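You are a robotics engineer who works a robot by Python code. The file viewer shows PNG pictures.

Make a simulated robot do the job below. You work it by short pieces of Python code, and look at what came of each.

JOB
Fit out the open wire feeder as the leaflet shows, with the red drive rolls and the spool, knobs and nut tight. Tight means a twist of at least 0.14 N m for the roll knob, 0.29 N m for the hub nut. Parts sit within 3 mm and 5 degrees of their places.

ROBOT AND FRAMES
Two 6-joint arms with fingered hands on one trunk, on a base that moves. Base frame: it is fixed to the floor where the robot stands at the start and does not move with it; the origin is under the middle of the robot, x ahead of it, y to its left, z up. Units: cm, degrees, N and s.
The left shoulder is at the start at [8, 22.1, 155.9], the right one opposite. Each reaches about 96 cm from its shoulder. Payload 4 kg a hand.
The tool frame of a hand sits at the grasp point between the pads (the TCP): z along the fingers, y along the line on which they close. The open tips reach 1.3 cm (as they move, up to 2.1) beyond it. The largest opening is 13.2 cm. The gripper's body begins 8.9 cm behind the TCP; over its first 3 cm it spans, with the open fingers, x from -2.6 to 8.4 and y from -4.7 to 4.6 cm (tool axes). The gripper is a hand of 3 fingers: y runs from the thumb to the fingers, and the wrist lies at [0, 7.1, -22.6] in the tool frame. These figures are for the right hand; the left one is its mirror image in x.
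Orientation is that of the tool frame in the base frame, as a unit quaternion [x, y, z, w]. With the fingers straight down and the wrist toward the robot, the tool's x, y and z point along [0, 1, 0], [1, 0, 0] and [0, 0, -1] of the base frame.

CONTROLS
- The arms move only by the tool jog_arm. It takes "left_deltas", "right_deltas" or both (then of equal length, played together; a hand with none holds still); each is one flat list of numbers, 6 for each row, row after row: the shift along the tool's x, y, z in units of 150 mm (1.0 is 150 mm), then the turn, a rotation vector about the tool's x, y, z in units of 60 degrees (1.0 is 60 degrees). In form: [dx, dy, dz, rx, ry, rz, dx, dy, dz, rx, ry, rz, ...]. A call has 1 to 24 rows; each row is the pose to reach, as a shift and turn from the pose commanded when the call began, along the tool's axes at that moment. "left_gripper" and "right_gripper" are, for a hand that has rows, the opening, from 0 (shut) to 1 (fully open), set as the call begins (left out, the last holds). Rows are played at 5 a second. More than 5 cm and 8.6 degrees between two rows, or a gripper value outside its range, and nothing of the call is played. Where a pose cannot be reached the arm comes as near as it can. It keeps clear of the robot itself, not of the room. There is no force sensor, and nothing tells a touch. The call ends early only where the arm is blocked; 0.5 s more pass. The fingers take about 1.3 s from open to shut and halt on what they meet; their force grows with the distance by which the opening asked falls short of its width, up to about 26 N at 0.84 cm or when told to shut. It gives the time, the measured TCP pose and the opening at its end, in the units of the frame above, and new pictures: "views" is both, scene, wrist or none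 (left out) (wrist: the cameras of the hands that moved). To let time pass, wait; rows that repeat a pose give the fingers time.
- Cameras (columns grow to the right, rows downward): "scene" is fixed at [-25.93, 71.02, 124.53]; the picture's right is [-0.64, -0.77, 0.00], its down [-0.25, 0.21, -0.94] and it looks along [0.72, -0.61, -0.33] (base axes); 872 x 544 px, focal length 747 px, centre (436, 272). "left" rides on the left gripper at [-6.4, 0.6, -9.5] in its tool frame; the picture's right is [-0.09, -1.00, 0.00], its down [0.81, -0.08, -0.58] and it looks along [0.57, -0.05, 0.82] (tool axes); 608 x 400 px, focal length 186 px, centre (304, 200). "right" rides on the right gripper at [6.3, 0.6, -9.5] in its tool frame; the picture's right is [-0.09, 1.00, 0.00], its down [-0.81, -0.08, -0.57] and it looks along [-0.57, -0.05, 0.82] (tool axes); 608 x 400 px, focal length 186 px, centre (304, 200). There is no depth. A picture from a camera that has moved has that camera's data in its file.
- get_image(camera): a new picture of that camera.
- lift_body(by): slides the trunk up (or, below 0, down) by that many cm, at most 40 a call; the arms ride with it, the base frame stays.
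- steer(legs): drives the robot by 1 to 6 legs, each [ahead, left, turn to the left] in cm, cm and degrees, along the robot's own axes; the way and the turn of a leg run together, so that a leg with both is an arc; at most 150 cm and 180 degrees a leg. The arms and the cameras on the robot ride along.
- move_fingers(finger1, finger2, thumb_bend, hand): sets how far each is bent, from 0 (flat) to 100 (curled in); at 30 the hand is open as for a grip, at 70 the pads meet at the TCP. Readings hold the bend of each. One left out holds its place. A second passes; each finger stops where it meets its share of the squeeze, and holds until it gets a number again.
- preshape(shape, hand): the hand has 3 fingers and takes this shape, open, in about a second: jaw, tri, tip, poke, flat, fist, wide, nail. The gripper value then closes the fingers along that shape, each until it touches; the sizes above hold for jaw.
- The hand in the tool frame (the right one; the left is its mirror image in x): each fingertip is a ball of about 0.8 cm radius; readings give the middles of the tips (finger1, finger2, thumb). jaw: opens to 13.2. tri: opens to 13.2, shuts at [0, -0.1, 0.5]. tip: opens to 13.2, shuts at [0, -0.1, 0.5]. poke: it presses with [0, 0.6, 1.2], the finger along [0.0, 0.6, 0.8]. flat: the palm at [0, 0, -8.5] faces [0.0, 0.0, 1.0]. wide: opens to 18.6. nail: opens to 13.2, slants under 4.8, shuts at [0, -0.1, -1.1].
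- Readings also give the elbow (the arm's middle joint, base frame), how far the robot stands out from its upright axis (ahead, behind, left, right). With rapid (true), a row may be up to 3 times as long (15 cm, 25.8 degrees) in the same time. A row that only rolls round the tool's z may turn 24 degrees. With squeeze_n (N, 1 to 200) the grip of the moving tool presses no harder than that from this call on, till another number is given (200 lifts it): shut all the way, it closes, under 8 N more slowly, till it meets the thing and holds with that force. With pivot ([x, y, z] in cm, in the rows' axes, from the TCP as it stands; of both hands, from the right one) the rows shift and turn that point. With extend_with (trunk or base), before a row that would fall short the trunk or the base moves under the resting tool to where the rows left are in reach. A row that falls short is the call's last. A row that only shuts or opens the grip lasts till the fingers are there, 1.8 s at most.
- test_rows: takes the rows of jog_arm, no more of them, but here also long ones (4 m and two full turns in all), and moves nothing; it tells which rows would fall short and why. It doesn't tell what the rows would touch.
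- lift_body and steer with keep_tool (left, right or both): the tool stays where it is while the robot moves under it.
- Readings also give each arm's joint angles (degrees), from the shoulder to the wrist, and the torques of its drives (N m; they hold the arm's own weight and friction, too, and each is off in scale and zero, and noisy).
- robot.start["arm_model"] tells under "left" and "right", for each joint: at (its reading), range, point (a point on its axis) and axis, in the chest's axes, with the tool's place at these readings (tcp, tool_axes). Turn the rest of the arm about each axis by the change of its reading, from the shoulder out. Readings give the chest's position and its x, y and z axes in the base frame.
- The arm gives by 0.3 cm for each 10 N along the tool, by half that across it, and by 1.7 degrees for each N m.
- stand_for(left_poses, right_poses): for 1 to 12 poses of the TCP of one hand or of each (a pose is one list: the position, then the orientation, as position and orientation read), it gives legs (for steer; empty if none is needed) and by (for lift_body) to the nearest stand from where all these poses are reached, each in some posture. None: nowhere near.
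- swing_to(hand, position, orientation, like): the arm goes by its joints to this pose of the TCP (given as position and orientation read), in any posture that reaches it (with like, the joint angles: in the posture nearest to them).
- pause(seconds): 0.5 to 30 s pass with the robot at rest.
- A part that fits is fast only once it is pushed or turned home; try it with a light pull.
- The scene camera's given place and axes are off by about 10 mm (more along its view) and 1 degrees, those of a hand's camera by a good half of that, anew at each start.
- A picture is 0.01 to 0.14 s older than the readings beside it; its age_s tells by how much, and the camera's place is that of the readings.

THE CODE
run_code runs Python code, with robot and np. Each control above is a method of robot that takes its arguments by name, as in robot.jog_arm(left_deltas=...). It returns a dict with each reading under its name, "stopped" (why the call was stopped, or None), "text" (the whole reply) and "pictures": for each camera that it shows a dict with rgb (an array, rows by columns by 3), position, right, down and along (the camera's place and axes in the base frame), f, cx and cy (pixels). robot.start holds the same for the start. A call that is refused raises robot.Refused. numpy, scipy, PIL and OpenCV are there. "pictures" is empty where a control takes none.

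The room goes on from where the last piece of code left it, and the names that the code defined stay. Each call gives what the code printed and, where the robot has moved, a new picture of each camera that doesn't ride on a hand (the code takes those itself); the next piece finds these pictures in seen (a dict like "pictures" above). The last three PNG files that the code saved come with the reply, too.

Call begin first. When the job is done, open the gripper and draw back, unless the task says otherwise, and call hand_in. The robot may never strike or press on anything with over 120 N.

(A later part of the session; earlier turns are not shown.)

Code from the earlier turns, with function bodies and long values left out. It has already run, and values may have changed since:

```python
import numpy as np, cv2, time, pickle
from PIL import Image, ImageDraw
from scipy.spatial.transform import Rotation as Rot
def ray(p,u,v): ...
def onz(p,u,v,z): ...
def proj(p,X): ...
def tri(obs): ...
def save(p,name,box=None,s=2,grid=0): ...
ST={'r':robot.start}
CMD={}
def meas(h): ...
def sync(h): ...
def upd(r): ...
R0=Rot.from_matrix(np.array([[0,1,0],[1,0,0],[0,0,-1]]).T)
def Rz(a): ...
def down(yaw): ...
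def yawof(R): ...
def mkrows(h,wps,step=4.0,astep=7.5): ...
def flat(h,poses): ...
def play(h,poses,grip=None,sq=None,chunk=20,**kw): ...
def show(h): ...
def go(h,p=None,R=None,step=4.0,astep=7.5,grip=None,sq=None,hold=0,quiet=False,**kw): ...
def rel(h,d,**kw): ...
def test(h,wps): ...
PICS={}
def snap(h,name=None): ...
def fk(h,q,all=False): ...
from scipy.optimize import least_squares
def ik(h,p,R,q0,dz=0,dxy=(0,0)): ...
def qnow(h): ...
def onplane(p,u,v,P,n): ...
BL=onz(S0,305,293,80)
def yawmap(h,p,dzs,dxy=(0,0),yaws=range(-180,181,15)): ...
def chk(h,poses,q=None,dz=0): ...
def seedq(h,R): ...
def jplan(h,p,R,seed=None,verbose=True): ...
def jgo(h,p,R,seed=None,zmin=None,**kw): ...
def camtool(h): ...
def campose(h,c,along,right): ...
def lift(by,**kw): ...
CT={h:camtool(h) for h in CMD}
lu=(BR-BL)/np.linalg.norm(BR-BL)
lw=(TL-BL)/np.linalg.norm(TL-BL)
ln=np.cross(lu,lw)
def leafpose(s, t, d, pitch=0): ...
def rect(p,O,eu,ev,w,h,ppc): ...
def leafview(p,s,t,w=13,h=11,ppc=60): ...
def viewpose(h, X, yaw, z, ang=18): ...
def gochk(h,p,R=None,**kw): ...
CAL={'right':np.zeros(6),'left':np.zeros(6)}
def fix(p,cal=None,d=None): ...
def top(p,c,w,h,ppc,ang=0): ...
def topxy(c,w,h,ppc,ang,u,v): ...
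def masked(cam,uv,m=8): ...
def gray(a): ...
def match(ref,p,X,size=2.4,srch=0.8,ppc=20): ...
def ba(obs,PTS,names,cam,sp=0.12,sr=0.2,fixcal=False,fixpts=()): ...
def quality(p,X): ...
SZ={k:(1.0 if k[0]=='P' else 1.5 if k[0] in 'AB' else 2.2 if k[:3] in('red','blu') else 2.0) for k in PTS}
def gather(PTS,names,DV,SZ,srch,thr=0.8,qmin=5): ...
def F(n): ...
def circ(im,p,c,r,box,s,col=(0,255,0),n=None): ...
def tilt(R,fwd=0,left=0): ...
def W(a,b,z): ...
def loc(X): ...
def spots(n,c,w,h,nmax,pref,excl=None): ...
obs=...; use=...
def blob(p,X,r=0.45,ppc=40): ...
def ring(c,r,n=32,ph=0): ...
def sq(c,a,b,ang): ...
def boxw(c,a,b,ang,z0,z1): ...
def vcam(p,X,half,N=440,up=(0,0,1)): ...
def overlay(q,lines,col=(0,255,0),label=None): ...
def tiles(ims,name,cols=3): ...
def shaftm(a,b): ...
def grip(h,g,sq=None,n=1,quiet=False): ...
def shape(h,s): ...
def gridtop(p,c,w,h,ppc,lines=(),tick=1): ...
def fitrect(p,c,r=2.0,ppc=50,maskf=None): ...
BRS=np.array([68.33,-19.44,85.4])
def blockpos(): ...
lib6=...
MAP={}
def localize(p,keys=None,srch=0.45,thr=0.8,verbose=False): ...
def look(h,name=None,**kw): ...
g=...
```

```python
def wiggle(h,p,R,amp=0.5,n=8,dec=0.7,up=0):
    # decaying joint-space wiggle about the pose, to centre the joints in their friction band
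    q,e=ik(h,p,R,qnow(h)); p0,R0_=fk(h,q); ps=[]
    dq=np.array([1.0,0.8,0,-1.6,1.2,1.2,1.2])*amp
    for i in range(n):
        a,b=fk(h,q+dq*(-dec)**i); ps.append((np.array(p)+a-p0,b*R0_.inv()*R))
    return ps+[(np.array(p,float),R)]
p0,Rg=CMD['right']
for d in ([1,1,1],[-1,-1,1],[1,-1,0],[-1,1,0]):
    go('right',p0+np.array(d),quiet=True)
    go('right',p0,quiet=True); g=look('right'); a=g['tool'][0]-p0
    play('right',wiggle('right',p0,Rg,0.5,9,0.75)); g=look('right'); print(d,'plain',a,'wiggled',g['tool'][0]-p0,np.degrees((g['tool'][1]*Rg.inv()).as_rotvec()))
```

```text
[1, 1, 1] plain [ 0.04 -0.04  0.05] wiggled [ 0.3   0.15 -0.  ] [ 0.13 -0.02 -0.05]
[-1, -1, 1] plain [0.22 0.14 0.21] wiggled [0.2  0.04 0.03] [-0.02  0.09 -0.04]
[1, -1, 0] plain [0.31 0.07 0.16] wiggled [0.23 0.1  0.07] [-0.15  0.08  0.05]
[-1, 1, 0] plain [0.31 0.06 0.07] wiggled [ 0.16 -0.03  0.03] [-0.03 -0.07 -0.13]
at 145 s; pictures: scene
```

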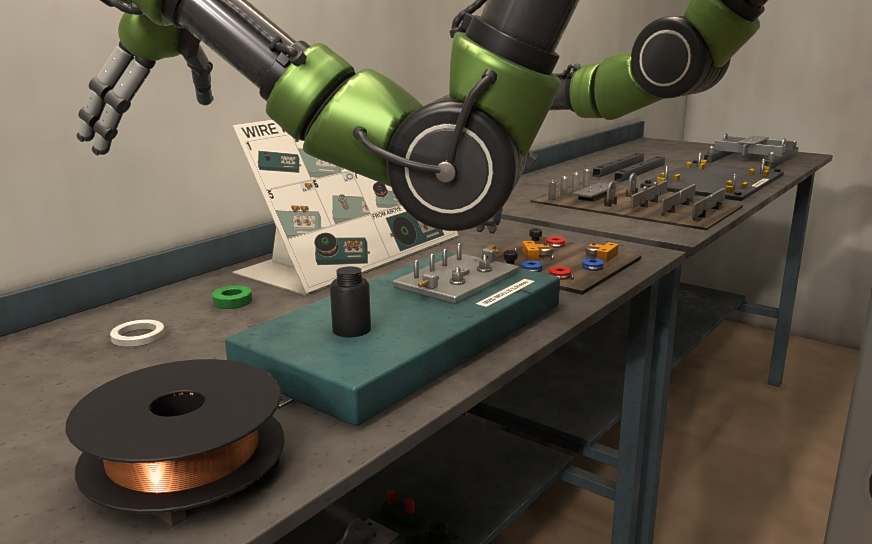

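```python
lib7=r'''
def servo(h,p,R=None,tol=0.05,n=5,gain=0.8,w=(1,1,0.6),keys=None,quiet=False,rtol=0.5):
    """bring the camera-localised tool to p (and R)"""
    p=np.array(p,float)
    for i in range(n+1):
        g=look(h,keys=keys); e=p-g['tool'][0]
        er=np.zeros(3) if R is None else (R*g['tool'][1].inv()).as_rotvec()
        if (np.abs(e*np.array(w)).max()<tol and np.degrees(np.linalg.norm(er))<rtol) or i==n: break
        r=go(h,CMD[h][0]+gain*e,Rot.from_rotvec(er*gain)*CMD[h][1],quiet=True,hold=1)
        if r['stopped']: break
    if not quiet: print('servo it',i,'n',g['n'],'tool',g['tool'][0],'err',-e,'rot',-np.degrees(er),'cmd-tool',CMD[h][0]-g['tool'][0])
    return g
def step(h,p,R=None,g=None,step=1.0,**kw):
    """move by the difference between p and the last localised tool"""
    g=look(h) if g is None else g
    Rn=CMD[h][1] if R is None else R*g['tool'][1].inv()*CMD[h][1]
    return go(h,CMD[h][0]+np.array(p)-g['tool'][0],Rn,step=step,quiet=True,**kw)
def yv(a): return np.array([np.cos(np.radians(a)),np.sin(np.radians(a)),0])
'''
open('lib7.py','w').write(lib7); exec(lib7)
print('peg',tri([(F('Ba'),448/2,120/2),(F('Bd'),725/2,400/2),(F('Td'),222/2,69/2)]))
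T=BRS-0.13*yv(117); T[2]=87.3
step('right',T); g=servo('right',T,down(117))
tiles([overlay(vcam(g,BRS-[0,0,1],3.5,660),boxw(BRS,1.15,2.0,27,82.8,85.4))],'a.png',1)
T[2]=85.35; step('right',T,g=g); g=servo('right',T,down(117),tol=0.07)
save(g,'r.png')
```

```text
peg (array([ 67.09, -18.99,  83.5 ]), [0.057, 0.084, 0.051])
servo it 1 n 3 tool [ 68.37 -19.59  87.31] err [-0.02 -0.03  0.01] rot [-0.02 -0.05  0.04] cmd-tool [-0.19  0.04  0.03]
servo it 5 n 2 tool [ 68.59 -19.27  85.27] err [ 0.2   0.29 -0.08] rot [-0.09  0.04  0.  ] cmd-tool [-0.49 -0.36 -0.09]
at 150 s; pictures: scene, a.png, r.png
```

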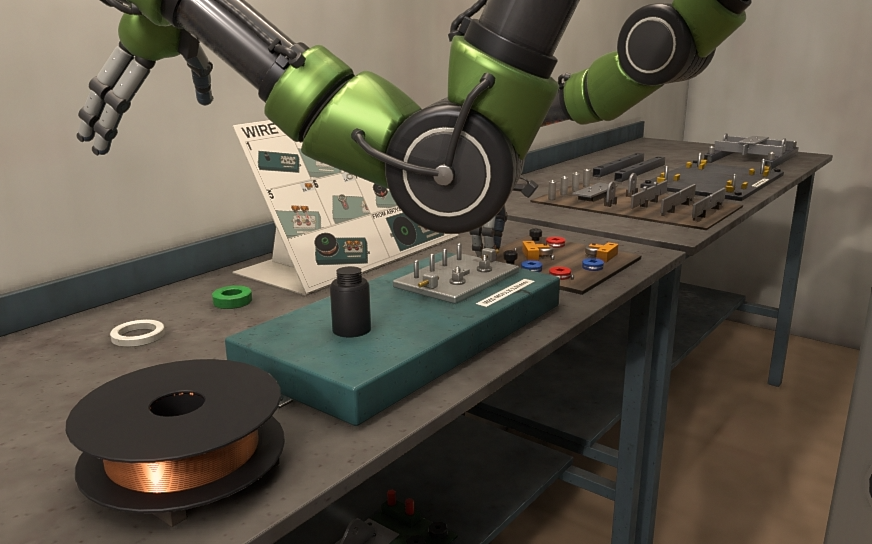

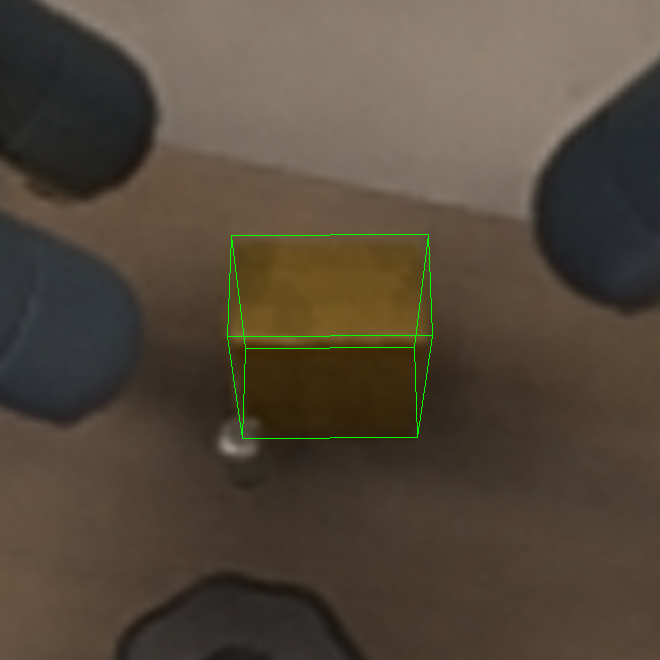

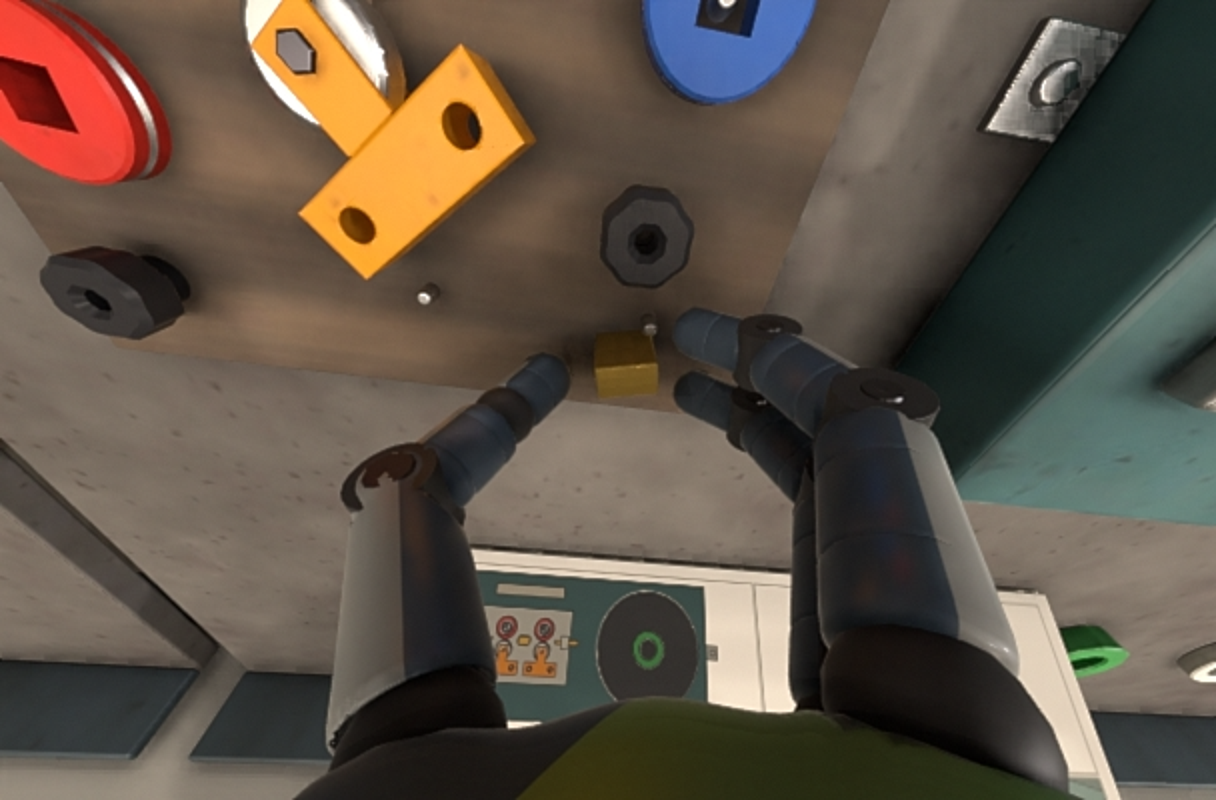

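```python
def lg(tag):
    g=look('right'); print(tag,'t',ST['r']['t'],'cmd',CMD['right'][0],'read',meas('right')[0],'cam',g['tool'][0],g['n'],ST['r']['right_joint angles'],ST['r']['right_joint torques']); return g
lg('now')
upd(robot.pause(seconds=2)); lg('pause')
rel('right',[0,0,0],hold=5,quiet=True); lg('hold')
rel('right',[0,0,2],step=0.5,quiet=True); lg('up')
for i in range(6):
    rel('right',[0,0.1,0],quiet=True); lg('+y')
for i in range(6):
    rel('right',[0,-0.1,0],quiet=True); lg('-y')
```

```text
now t 150.3 cmd [ 68.1  -19.63  85.17] read [ 68.5  -19.44  85.22] cam [ 68.59 -19.27  85.27] 2 [-8.8, 37.8, 0.0, 35.3, -42.2, -65.5, -92.5] [-0.04, 19.86, -1.24, 6.84, -0.55, 0.38, -0.03]
pause t 152.3 cmd [ 68.1  -19.63  85.17] read [ 68.49 -19.44  85.2 ] cam [ 68.58 -19.27  85.25] 2 [-8.8, 37.8, 0.0, 35.3, -42.2, -65.5, -92.5] [-0.93, 19.93, -0.83, 6.76, -0.55, 0.23, -0.04]
hold t 153.5 cmd [ 68.1  -19.63  85.17] read [ 68.49 -19.44  85.2 ] cam [ 68.58 -19.27  85.25] 2 [-8.8, 37.8, 0.0, 35.3, -42.2, -65.5, -92.5] [0.15, 19.78, -1.13, 7.02, -0.52, 0.15, 0.0]
up t 154.8 cmd [ 68.1  -19.63  87.17] read [ 68.14 -19.56  87.06] cam [ 68.24 -19.52  87.03] 3 [-8.7, 34.8, 0.0, 43.9, -40.6, -69.7, -96.6] [-0.23, 18.84, -1.25, 6.82, -0.55, 0.3, -0.08]
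+y t 155.6 cmd [ 68.1  -19.53  87.17] read [ 68.15 -19.56  87.2 ] cam [ 68.24 -19.58  87.27] 3 [-8.8, 34.8, 0.0, 44.2, -40.6, -69.9, -96.6] [-1.08, 19.97, -1.6, 7.19, -0.66, 0.39, 0.01]
+y t 156.3 cmd [ 68.1  -19.43  87.17] read [ 68.26 -19.34  87.11] cam [ 68.29 -19.27  87.11] 3 [-8.9, 35.2, 0.0, 43.4, -40.7, -69.7, -96.4] [-0.56, 19.0, -1.26, 7.0, -0.59, 0.3, -0.08]
+y t 157.2 cmd [ 68.1  -19.33  87.17] read [ 68.28 -19.12  87.19] cam [ 68.23 -19.11  87.21] 3 [-9.2, 35.2, 0.0, 43.7, -40.7, -70.1, -96.3] [-0.86, 18.79, -1.57, 6.86, -0.59, 0.17, -0.11]
+y t 157.8 cmd [ 68.1  -19.23  87.17] read [ 68.3  -19.03  87.15] cam [ 68.38 -19.12  87.25] 3 [-9.3, 35.2, 0.0, 43.4, -40.7, -70.0, -96.1] [0.34, 20.29, -0.83, 7.22, -0.61, 0.31, -0.04]
+y t 158.1 cmd [ 68.1  -19.13  87.17] read [ 68.31 -19.    87.15] cam [ 68.39 -19.09  87.25] 3 [-9.3, 35.2, 0.0, 43.4, -40.7, -70.0, -96.1] [-1.52, 20.19, -0.84, 6.86, -0.59, 0.17, 0.03]
+y t 158.6 cmd [ 68.1  -19.03  87.17] read [ 68.22 -18.84  87.25] cam [ 68.38 -18.74  87.26] 3 [-9.4, 35.3, 0.0, 43.4, -40.7, -70.0, -96.0] [-0.44, 19.86, -0.93, 6.61, -0.62, 0.2, -0.03]
-y t 158.9 cmd [ 68.1  -19.13  87.17] read [ 68.22 -18.81  87.25] cam [ 68.37 -18.7   87.27] 3 [-9.4, 35.3, 0.0, 43.4, -40.7, -70.1, -95.9] [-0.46, 20.29, -1.17, 7.29, -0.57, 0.21, -0.01]
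-y t 159.9 cmd [ 68.1  -19.23  87.17] read [ 68.07 -19.09  87.2 ] cam [ 68.05 -19.01  87.22] 3 [-9.2, 35.0, 0.0, 43.8, -40.7, -70.1, -96.2] [0.45, 18.64, -1.47, 7.34, -0.47, 0.16, -0.04]
-y t 160.4 cmd [ 68.1  -19.33  87.17] read [ 68.31 -19.29  87.3 ] cam [ 68.3  -19.35  87.33] 3 [-9.0, 34.9, 0.0, 44.2, -40.6, -70.1, -96.6] [0.38, 18.85, -1.33, 7.22, -0.43, 0.19, -0.15]
-y t 160.6 cmd [ 68.1  -19.43  87.17] read [ 68.29 -19.32  87.31] cam [ 68.28 -19.4   87.34] 3 [-9.0, 34.9, 0.0, 44.3, -40.6, -70.2, -96.6] [-0.18, 18.54, -0.85, 7.54, -0.57, 0.29, -0.06]
-y t 161.2 cmd [ 68.1  -19.53  87.17] read [ 68.25 -19.44  87.26] cam [ 68.21 -19.42  87.22] 3 [-8.9, 35.0, 0.0, 44.0, -40.6, -70.0, -96.7] [0.09, 19.86, -0.97, 7.23, -0.62, 0.32, -0.01]
-y t 161.8 cmd [ 68.1  -19.63  87.17] read [ 68.2  -19.5   87.45] cam [ 68.21 -19.56  87.47] 3 [-8.8, 34.6, 0.0, 44.7, -40.5, -70.2, -96.9] [0.23, 19.24, -0.71, 6.6, -0.43, 0.23, -0.07]
at 162 s; pictures: scene
```

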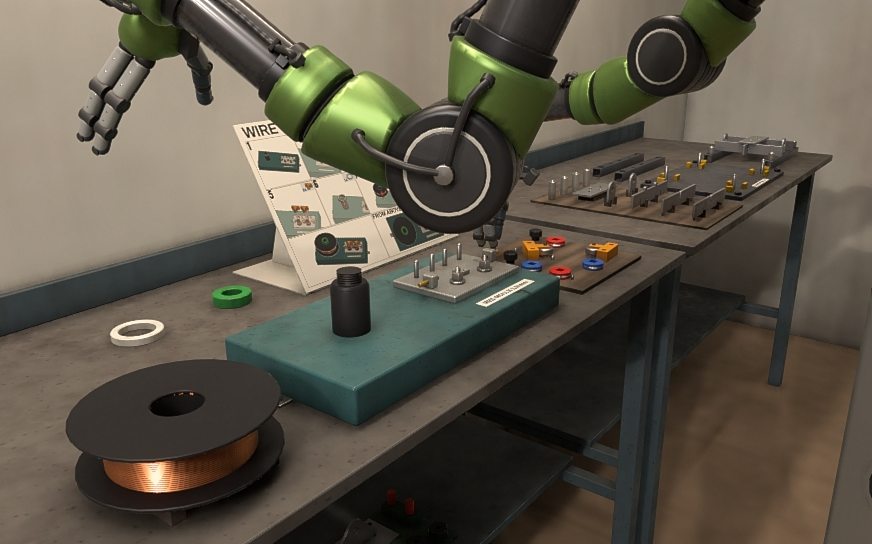

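```python
lib8=r'''
OFFS={'right':[], 'left':[]}
def off(h,k=8): return np.mean(OFFS[h][-k:],0) if OFFS[h] else np.zeros(3)
def note(h,g): OFFS[h].append(g['tool'][0]-CMD[h][0])
def servo(h,p,R=None,tol=0.06,n=6,w=(1,1,0.5),keys=None,quiet=False,rtol=0.5,fresh=False,bounce=0.3,nmin=0):
    p=np.array(p,float)
    if fresh: OFFS[h]=[]
    for i in range(n+1):
        g=look(h,keys=keys); e=p-g['tool'][0]; note(h,g)
        er=np.zeros(3) if R is None else (R*g['tool'][1].inv()).as_rotvec()
        if (i>=nmin and np.abs(e*np.array(w)).max()<tol and np.degrees(np.linalg.norm(er))<rtol) or i==n: break
        c=p-off(h); Rn=Rot.from_rotvec(er*(0.7 if np.degrees(np.linalg.norm(er))>0.25 else 0))*CMD[h][1]
        ps=mkrows(h,[(c+[0,0,bounce],Rn),(c,Rn)],1.0,4)
        r=play(h,ps)
        if r['stopped']: break
    if not quiet: print('servo it',i,'n',g['n'],'tool',g['tool'][0],'err',-e,'rot',-np.degrees(er),'off',off(h))
    return g
def to(h,p,R=None,step=1.0,**kw):
    return go(h,np.array(p,float)-off(h),R,step=step,quiet=True,**kw)
'''
open('lib8.py','w').write(lib8); exec(lib8)
OFFS['right']=[np.array([0.17,0.14,0.08])]*3
T=BRS-0.13*yv(117); T[2]=85.35
to('right',T); g=servo('right',T,down(117),tol=0.09)
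r=grip('right',0,sq=6)
g=look('right'); print(g['tool'][0])
r=grip('right',0,sq=12)
g=look('right','blk0'); print(g['tool'][0])
tiles([overlay(vcam(g,BRS-[0,0,1],3.5,660),boxw(BRS,1.15,2.0,27,82.8,85.4))],'a.png',1)
```

```text
servo it 2 n 2 tool [ 68.36 -19.59  85.38] err [-0.03 -0.03  0.03] rot [-0.14  0.06 -0.14] off [0.22 0.1  0.09]
right g 0 w 1.08 bend [70.0, 65.0, 65.0] tips [[1.21, 0.76, 0.55], [-1.25, 1.78, 0.51], [0.08, -1.78, 0.59]]
[ 68.37 -19.58  85.38]
right g 0 w 1.23 bend [72.0, 65.0, 66.0] tips [[1.21, 0.31, 0.37], [-1.25, 1.78, 0.51], [0.02, -1.39, 0.33]]
[ 68.37 -19.58  85.36]
at 167 s; pictures: scene, a.png
```

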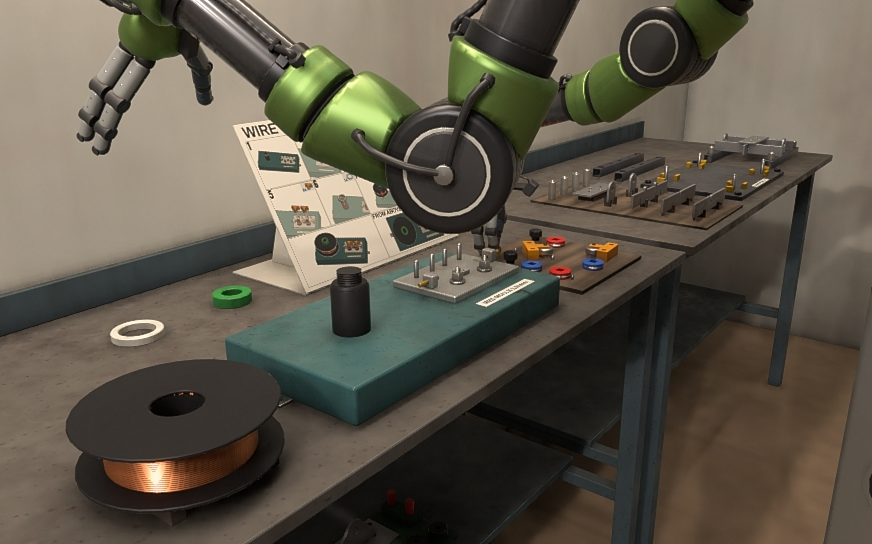

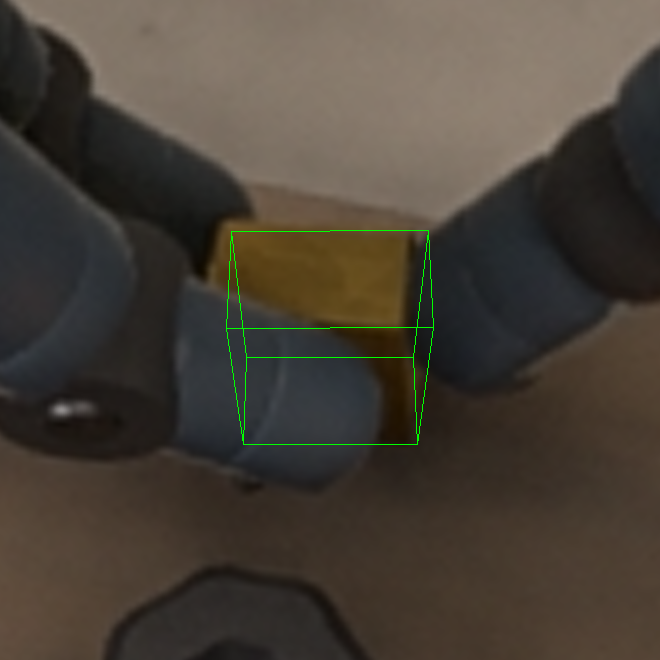

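```python
r=grip('right',3.4/13.2,sq=12)
rel('right',[0,0,5],step=1.5)
p,R=(68.3,-19.4,91),down(-153)
print(ik('right',(68.3,-19.4,85.4),R,seedq('right',R)))
jgo('right',p,R,zmin=88.5,grip=2.2/13.2)
g=look('right','blk1'); print(g['n'])
tiles([overlay(vcam(g,BRS-[0,0,1],3.,660),boxw(BRS,1.15,2.0,27,82.8,85.4)),gridtop(g,BRS,6,6,110,[sq(BRS,1.15,2,27)])],'a.png',2)
```

```text
right g 0.258 w 3.34 bend [60.0, 59.0, 60.0] tips [[1.21, 2.4, 0.46], [-1.17, 2.53, 0.4], [0.03, -2.61, 0.38]]
right t 169.6 pos [ 68.3  -19.55  90.42] yaw 116.8 err [0.14 0.11 0.15] rot [-0.44 -0.08 -0.24] w 3.38 q [-8.7, 33.0, 0.0, 53.0, -39.2, -75.3, -101.5]
(array([  0.74,  28.25,   0.  ,  51.74,  24.64, -46.12, 140.47]), np.float64(6.613886343057425e-14))
right q1 [  1.  26.   0.  65.  21. -56. 146.] rows 48
[[68.0, -20.0, 90.0], [73.0, -17.0, 91.0], [78.0, -16.0, 93.0], [80.0, -19.0, 96.0], [80.0, -23.0, 97.0], [78.0, -26.0, 96.0], [74.0, -27.0, 94.0], [71.0, -25.0, 91.0], [68.0, -19.0, 91.0]]
right t 180.9 pos [ 68.38 -19.28  91.09] yaw -152.9 err [0.08 0.12 0.09] rot [-0.12 -0.2   0.07] w 2.2 q [0.5, 25.1, 0.0, 66.8, 20.7, -56.7, 146.6]
2
at 181 s; pictures: scene, a.png
```

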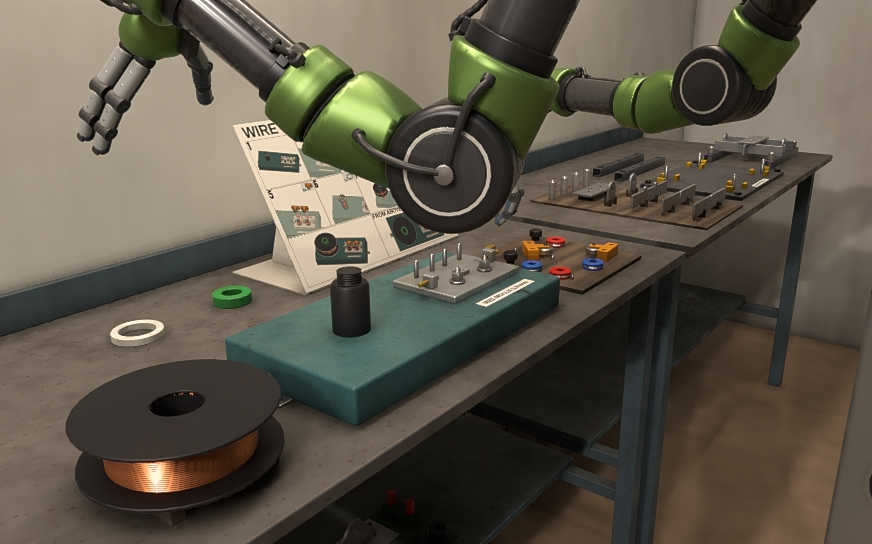

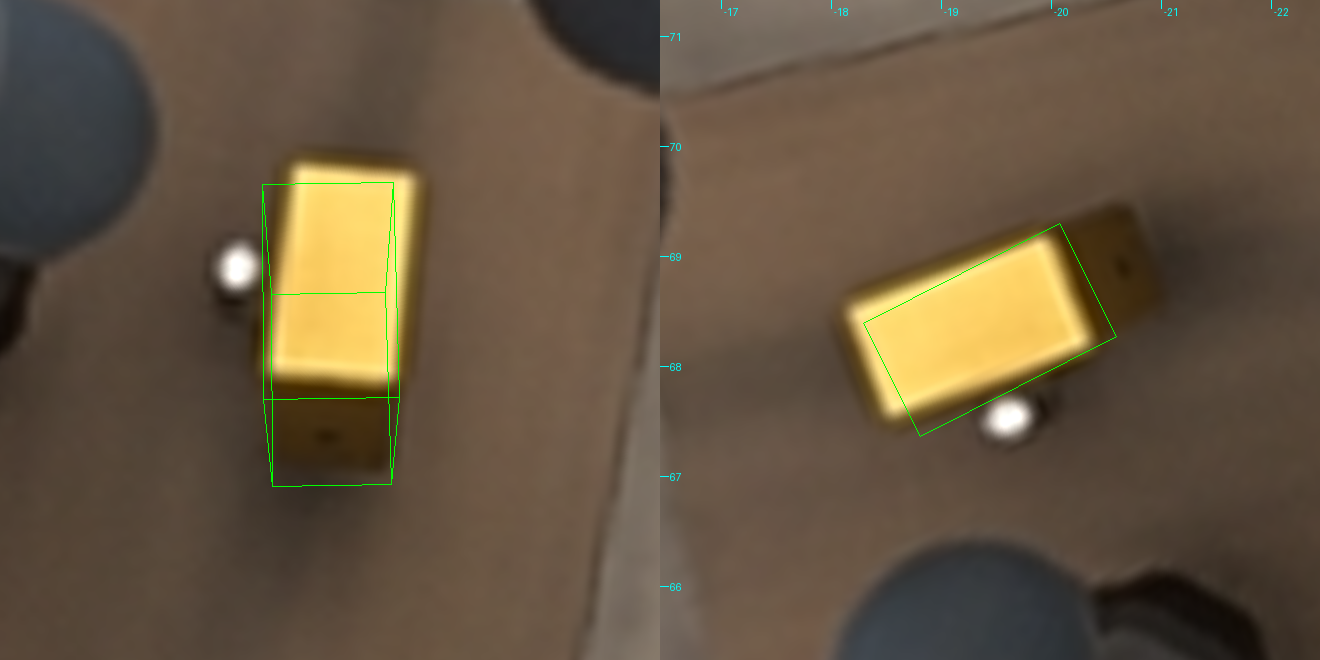

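```python
print(fitrect(g,BRS,maskf=lambda im:(im[...,0]>190)&(im[...,1]>150)&(im[...,0]-im[...,2]>70)))
BRS=np.array([68.37,-19.24,85.4])
OFFS['right']=[]; note('right',g)
T=BRS.copy(); T[2]=87.2
to('right',T,down(-159.5)); g=servo('right',T,down(-159.5),tol=0.1,nmin=1)
T[2]=85.4
to('right',T,step=0.6); g=servo('right',T,down(-159.5),tol=0.08)
a=overlay(vcam(g,BRS-[0,0,1],3.5,660),boxw(BRS,1.2,2.05,20.5,82.8,85.4))
r=grip('right',0,sq=6)
r=grip('right',0,sq=12)
g=look('right','blk0'); print(g['tool'][0])
tiles([a,overlay(vcam(g,BRS-[0,0,1],3.5,660),boxw(BRS,1.2,2.05,20.5,82.8,85.4))],'a.png',2)
```

```text
(array([ 68.36, -19.25,  85.4 ]), 1.0642595672607422, 1.9399433898925782, 20.07152557373047)
servo it 1 n 2 tool [ 68.44 -19.2   87.2 ] err [0.07 0.04 0.  ] rot [-0.16  0.1   0.15] off [0.25 0.16 0.09]
servo it 0 n 2 tool [ 68.44 -19.21  85.5 ] err [0.07 0.03 0.1 ] rot [-0.19  0.09  0.15] off [0.26 0.17 0.11]
right g 0 w 0.93 bend [67.0, 67.0, 68.0] tips [[1.17, 1.28, 0.56], [-1.17, 1.2, 0.5], [-0.08, -1.2, 0.37]]
right g 0 w 0.92 bend [67.0, 68.0, 68.0] tips [[1.17, 1.28, 0.56], [-1.17, 1.2, 0.5], [-0.01, -1.16, 0.44]]
[ 68.41 -19.21  85.44]
at 187 s; pictures: scene, a.png
```

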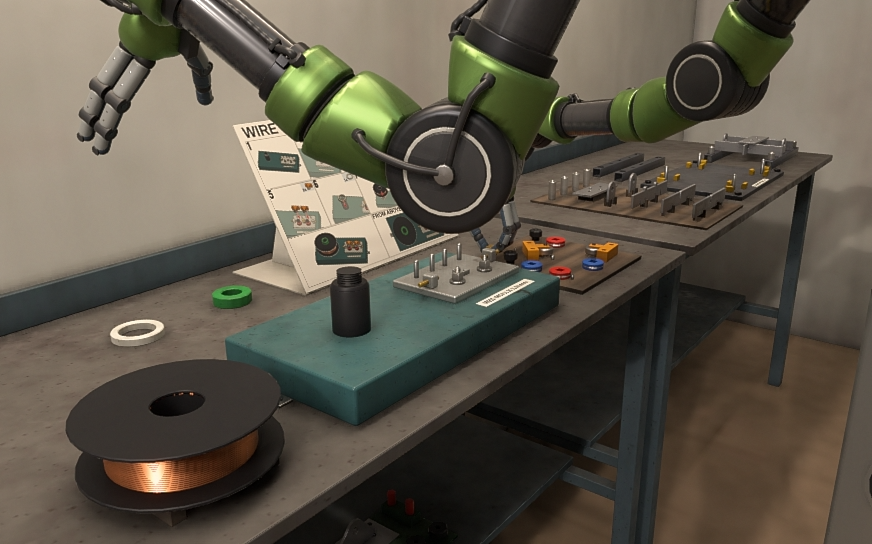

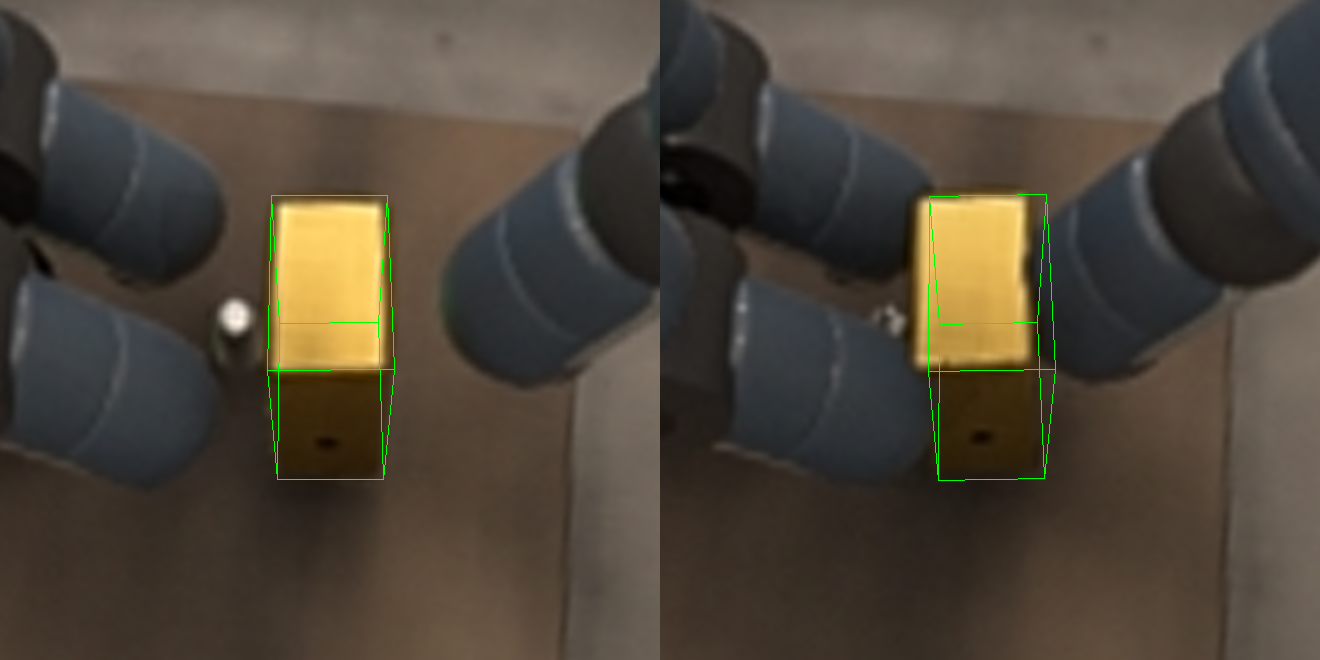

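```python
rel('right',[0,0,2.4],step=0.8); rel('right',[0,0,5],step=2)
A=[];B=[]
for n,p in PICS.items():
    if p['cam']!='right': continue
    raw=p.get('raw',p); t=np.array(p['st']['right_position']); R=Rot.from_quat(p['st']['right_orientation'])
    A.append(R.inv().apply(raw['position']-t)); B.append(R.inv()*Rot.from_matrix(np.array([raw['right'],raw['down'],raw['along']]).T))
A=np.array(A); Bm=Rot.concatenate(B).mean()
print(A.mean(0),A.std(0),np.degrees(np.array([(b*Bm.inv()).as_rotvec() for b in B])).std(0)); print(A[:8])
```

```text
right t 188.2 pos [ 68.32 -19.15  87.88] yaw -159.3 err [0.2  0.25 0.17] rot [-0.03  0.16  0.18] w 0.83 q [-0.5, 25.4, 0.0, 60.8, 17.0, -49.3, 152.9]
right t 189.2 pos [ 68.23 -19.23  92.92] yaw -159.3 err [0.11 0.17 0.21] rot [-0.09  0.07  0.18] w 0.84 q [-0.4, 24.3, 0.0, 71.1, 15.2, -58.1, 155.9]
[ 6.31  0.63 -9.46] [0.08 0.1  0.08] [0.08 0.07 0.07]
[[ 6.09  0.8  -9.36]
 [ 6.21  0.7  -9.62]
 [ 6.31  0.63 -9.38]
 [ 6.3   0.63 -9.53]
 [ 6.3   0.82 -9.48]
 [ 6.31  0.46 -9.33]
 [ 6.33  0.64 -9.44]
 [ 6.22  0.73 -9.43]]
at 189 s; pictures: scene
```

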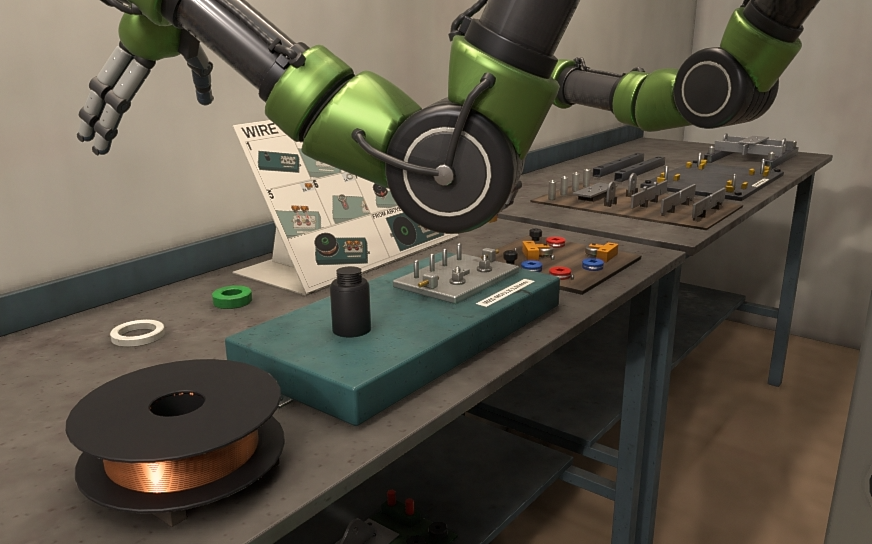

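```python
CT['right']=(A.mean(0),Bm)
lib9=r'''
def ext(h):
    t,Rc=CT[h]; c=CAL[h]
    return t+Rc.apply(c[:3]), Rc*Rot.from_rotvec(np.radians(c[3:]))
def toolof(g):
    t,Rc=ext(g['cam']); R=Rot.from_matrix(np.array([g['right'],g['down'],g['along']]).T)*Rc.inv()
    return g['position']-R.apply(t),R
def avgraw(p):
    h=p['cam']; t=np.array(p['st'][h+'_position']); R=Rot.from_quat(p['st'][h+'_orientation'])
    Ra=Rot.concatenate([R*CT[h][1],Rot.from_matrix(np.array([p['right'],p['down'],p['along']]).T)]).mean().as_matrix()
    q=dict(p); q.update(position=(np.array(p['position'])+t+R.apply(CT[h][0]))/2,right=Ra[:,0],down=Ra[:,1],along=Ra[:,2]); return q
def look(h,name=None,**kw):
    g=localize(avgraw(snap(h)),**kw); g['tool']=toolof(g)
    if name: PICS[name]=g
    return g
def inhand(p):
    """the picture in the hand frame: origin TCP, X = tool y, Y = tool x, Z = -tool z"""
    t,Rc=ext(p['cam']); M=(R0*Rc).as_matrix(); q=dict(p); q.update(position=R0.apply(t),right=M[:,0],down=M[:,1],along=M[:,2]); return q
def H2W(g,X):
    t,R=g['tool'] if isinstance(g,dict) else g; return t+(R*R0.inv()).apply(X)
def W2H(g,X):
    t,R=g['tool'] if isinstance(g,dict) else g; return (R*R0.inv()).inv().apply(np.array(X)-t)
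def leafclear(ps):
    m=1e9
    for p,R in ps:
        for t,r in (([0,0,0],3),([0,7,-3],2),([0,-7,-3],2),([7,0,-10],3),([-7,0,-10],3),([0,0,-11],5),([0,7,-22],7)):
            X=p+R.apply(t)-BL; s,u=np.clip(X@lu,-3,44),np.clip(X@lw,0,32)
            m=min(m,np.linalg.norm(X-s*lu-u*lw-1.5*ln)-r)
    return m
def jgo(h,p,R,seed=None,zmin=None,**kw):
    ps=jplan(h,p,R,seed)
    if ps is None: raise Exception('no ik')
    if zmin is not None and min(a[2] for a,b in ps)<zmin: raise Exception('too low')
    if leafclear(ps)<2: raise Exception('leaflet %g'%leafclear(ps))
    r=play(h,ps,**kw); show(h); return r
'''
open('lib9.py','w').write(lib9); exec(lib9)
g=look('right','blk2'); q=inhand(g)
BH=np.array([0.08,-0.04,-0.04])
print(fitrect(q,BH,maskf=lambda im:(im[...,0]>130)&(im[...,1]>100)&(im[...,0]-im[...,2]>60)))
tiles([overlay(vcam(q,BH-[0,0,1],2.5,660),boxw(BH,1.2,2.0,0,BH[2]-2.6,BH[2])),overlay(vcam(q,BH-[0,0,1],2.5,660),[])],'a.png',2)
```

```text
(array([ 0.34, -0.39, -0.04]), 1.963485107421875, 1.1273738098144532, 67.20347785949707)
at 189 s; pictures: a.png
```

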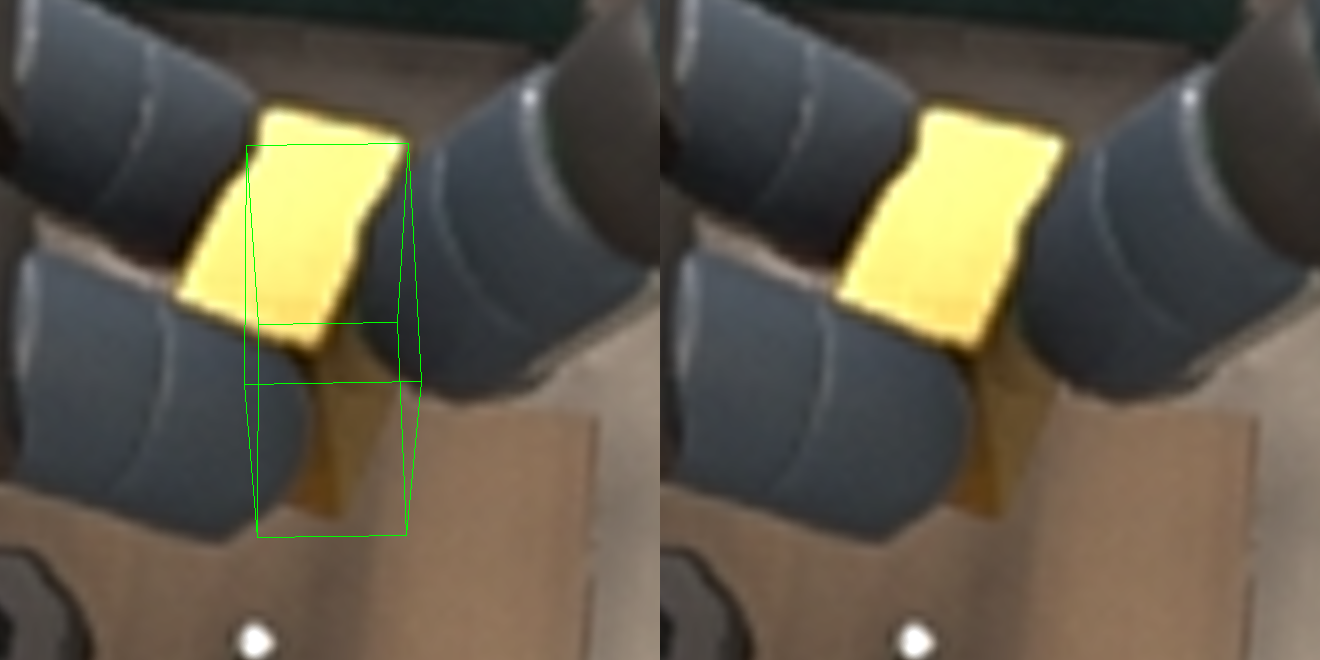

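```python
print(ST['r']['right_fingertips'],ST['r']['right_bend'])
Rg=down(-159.5); BHc=np.array([0.25,-0.39,0])
T=np.array([69.0,-19.2,86.3])-(Rg*R0.inv()).apply(BHc)
OFFS['right']=[]; note('right',g)
to('right',T,step=1.5); g=look('right'); note('right',g); print(g['tool'][0],g['n'])
q=inhand(g); print(fitrect(q,BH,maskf=lambda im:(im[...,0]>130)&(im[...,1]>100)&(im[...,0]-im[...,2]>60)))
a=overlay(vcam(q,BH-[0,0,1],2.5,660),[])
T[2]=85.4; to('right',T,step=0.3); g=look('right'); print(g['tool'][0],g['n'])
q=inhand(g); print(fitrect(q,BH,maskf=lambda im:(im[...,0]>130)&(im[...,1]>100)&(im[...,0]-im[...,2]>60)))
tiles([a,overlay(vcam(q,BH-[0,0,1],2.5,660),[])],'a.png',2)
```

```text
[[1.13, 1.0, 0.42], [-1.17, 1.2, 0.5], [0.0, -1.05, 0.25]] [70.0, 68.0, 68.0]
[ 69.38 -19.54  86.43] 2
(array([ 0.34, -0.37, -0.04]), 1.9691676330566406, 1.0928851318359376, 68.0394344329834)
[ 69.52 -19.54  85.41] 2
(array([ 0.29, -0.39, -0.04]), 1.980216522216797, 1.1180984497070312, 67.93210220336914)
at 192 s; pictures: scene, a.png
```

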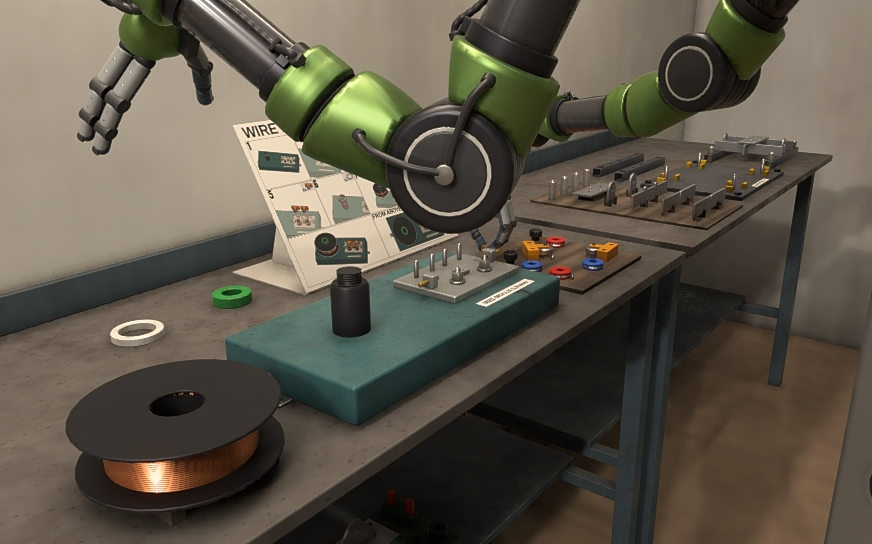

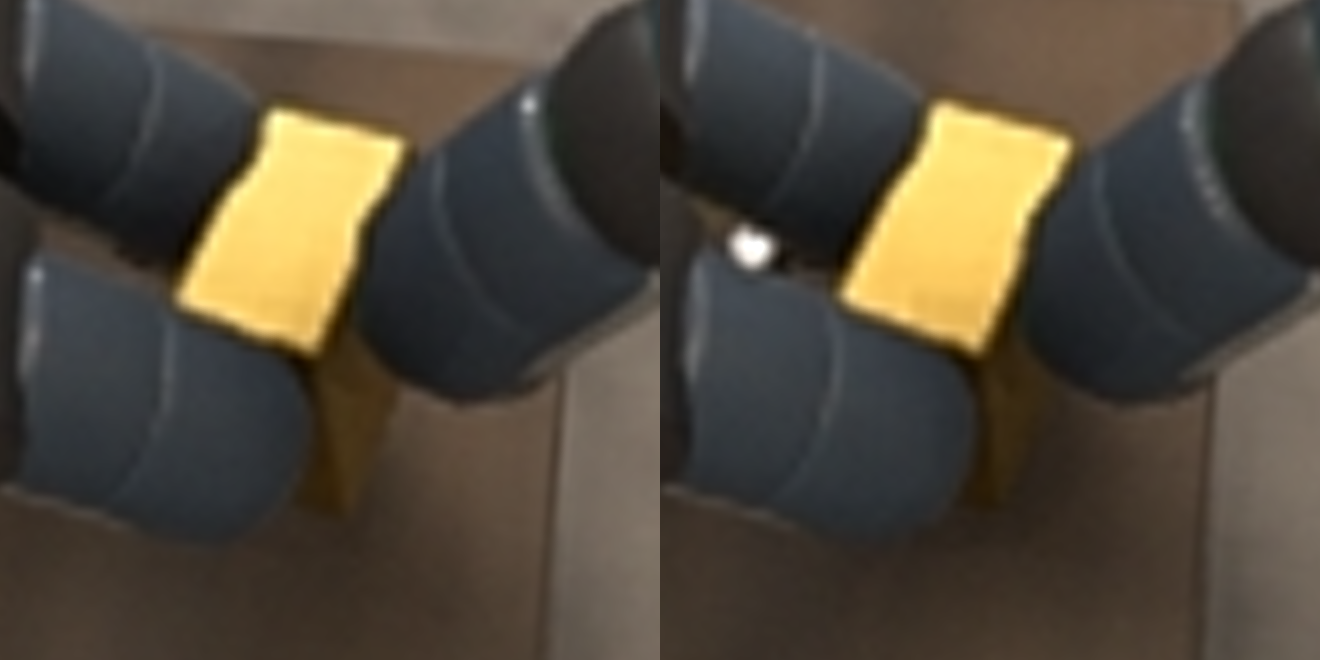

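```python
r=grip('right',2.8/13.2,sq=12)
rel('right',[0,0,1.6],step=0.8)
g=look('right','blk3'); print(g['tool'][0],g['n'])
brassmask=lambda im:(im[...,0]>170)&(im[...,1]>130)&(im[...,0]-im[...,2]>60)
c,a_,b_,th=fitrect(g,np.array([69,-19.2,85.4]),maskf=brassmask); print(c,a_,b_,th)
ang=(th if a_<b_ else th-90); ang=(ang+90)%180-90; BRS=c; print(ang)
tiles([overlay(vcam(g,BRS-[0,0,1],3.,660),boxw(BRS,1.2,2.05,ang,82.8,85.4)),gridtop(g,BRS,6,6,110,[sq(BRS,1.2,2.05,ang)])],'a.png',2)
```

```text
right g 0.212 w 2.82 bend [62.0, 62.0, 61.0] tips [[1.24, 2.12, 0.54], [-1.25, 2.08, 0.46], [0.0, -2.18, 0.34]]
right t 194.4 pos [ 69.39 -19.57  86.9 ] yaw -159.3 err [0.14 0.09 0.12] rot [-0.19  0.13  0.18] w 2.93 q [0.0, 28.2, 0.0, 54.8, 18.2, -46.3, 151.1]
[ 69.53 -19.56  86.84] 2
[ 69.11 -19.22  85.4 ] 1.913895721435547 1.0962627410888672 88.75463557243347
-1.2453644275665283
at 194 s; pictures: scene, a.png
```

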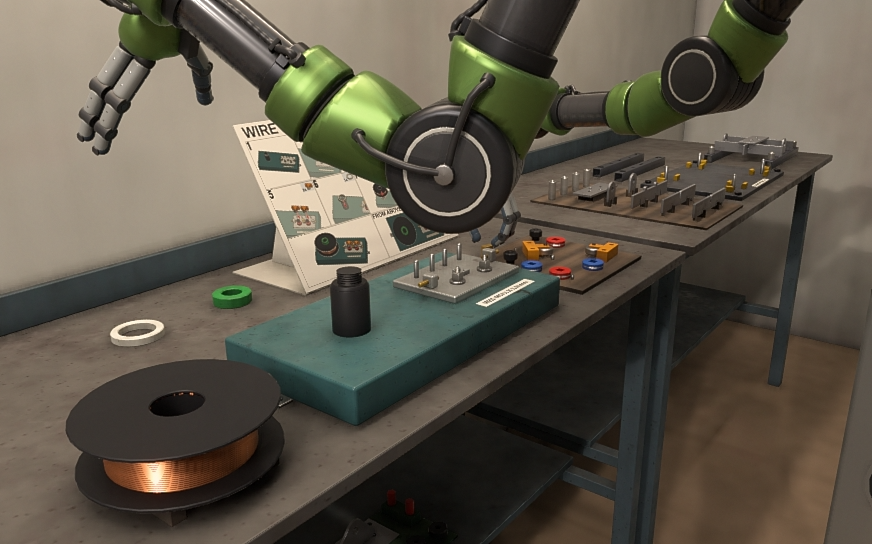

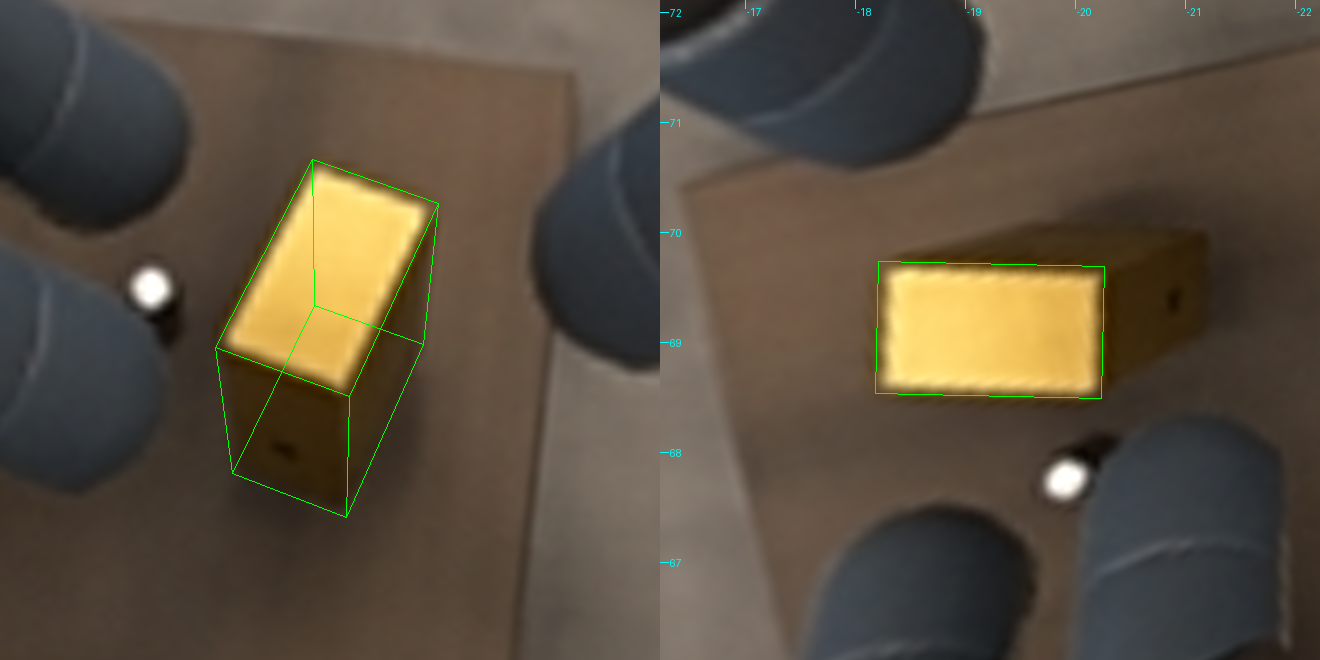

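```python
ims=[]
for n in ['blk0','sh_jaw_0.28']:
    q=inhand(PICS[n])
    im=Image.fromarray(rect(q,[-8,0,7],[1,0,0],[0,0,-1],16,10,42)); d=ImageDraw.Draw(im)
    for x in range(-8,9): d.line([((x+8)*42,0),((x+8)*42,420)],fill=(0,120,0) if x else (0,255,0))
    for z in range(-3,8): d.line([(0,(7-z)*42),(672,(7-z)*42)],fill=(0,120,0) if z else (0,255,0))
    ims.append(np.array(im))
tiles(ims,'a.png',2)
p=robot.get_image(camera='scene')['pictures']['scene']; save(p,'b.png',(450,170,560,280),9)
```

```text
at 194 s; pictures: a.png, b.png
```

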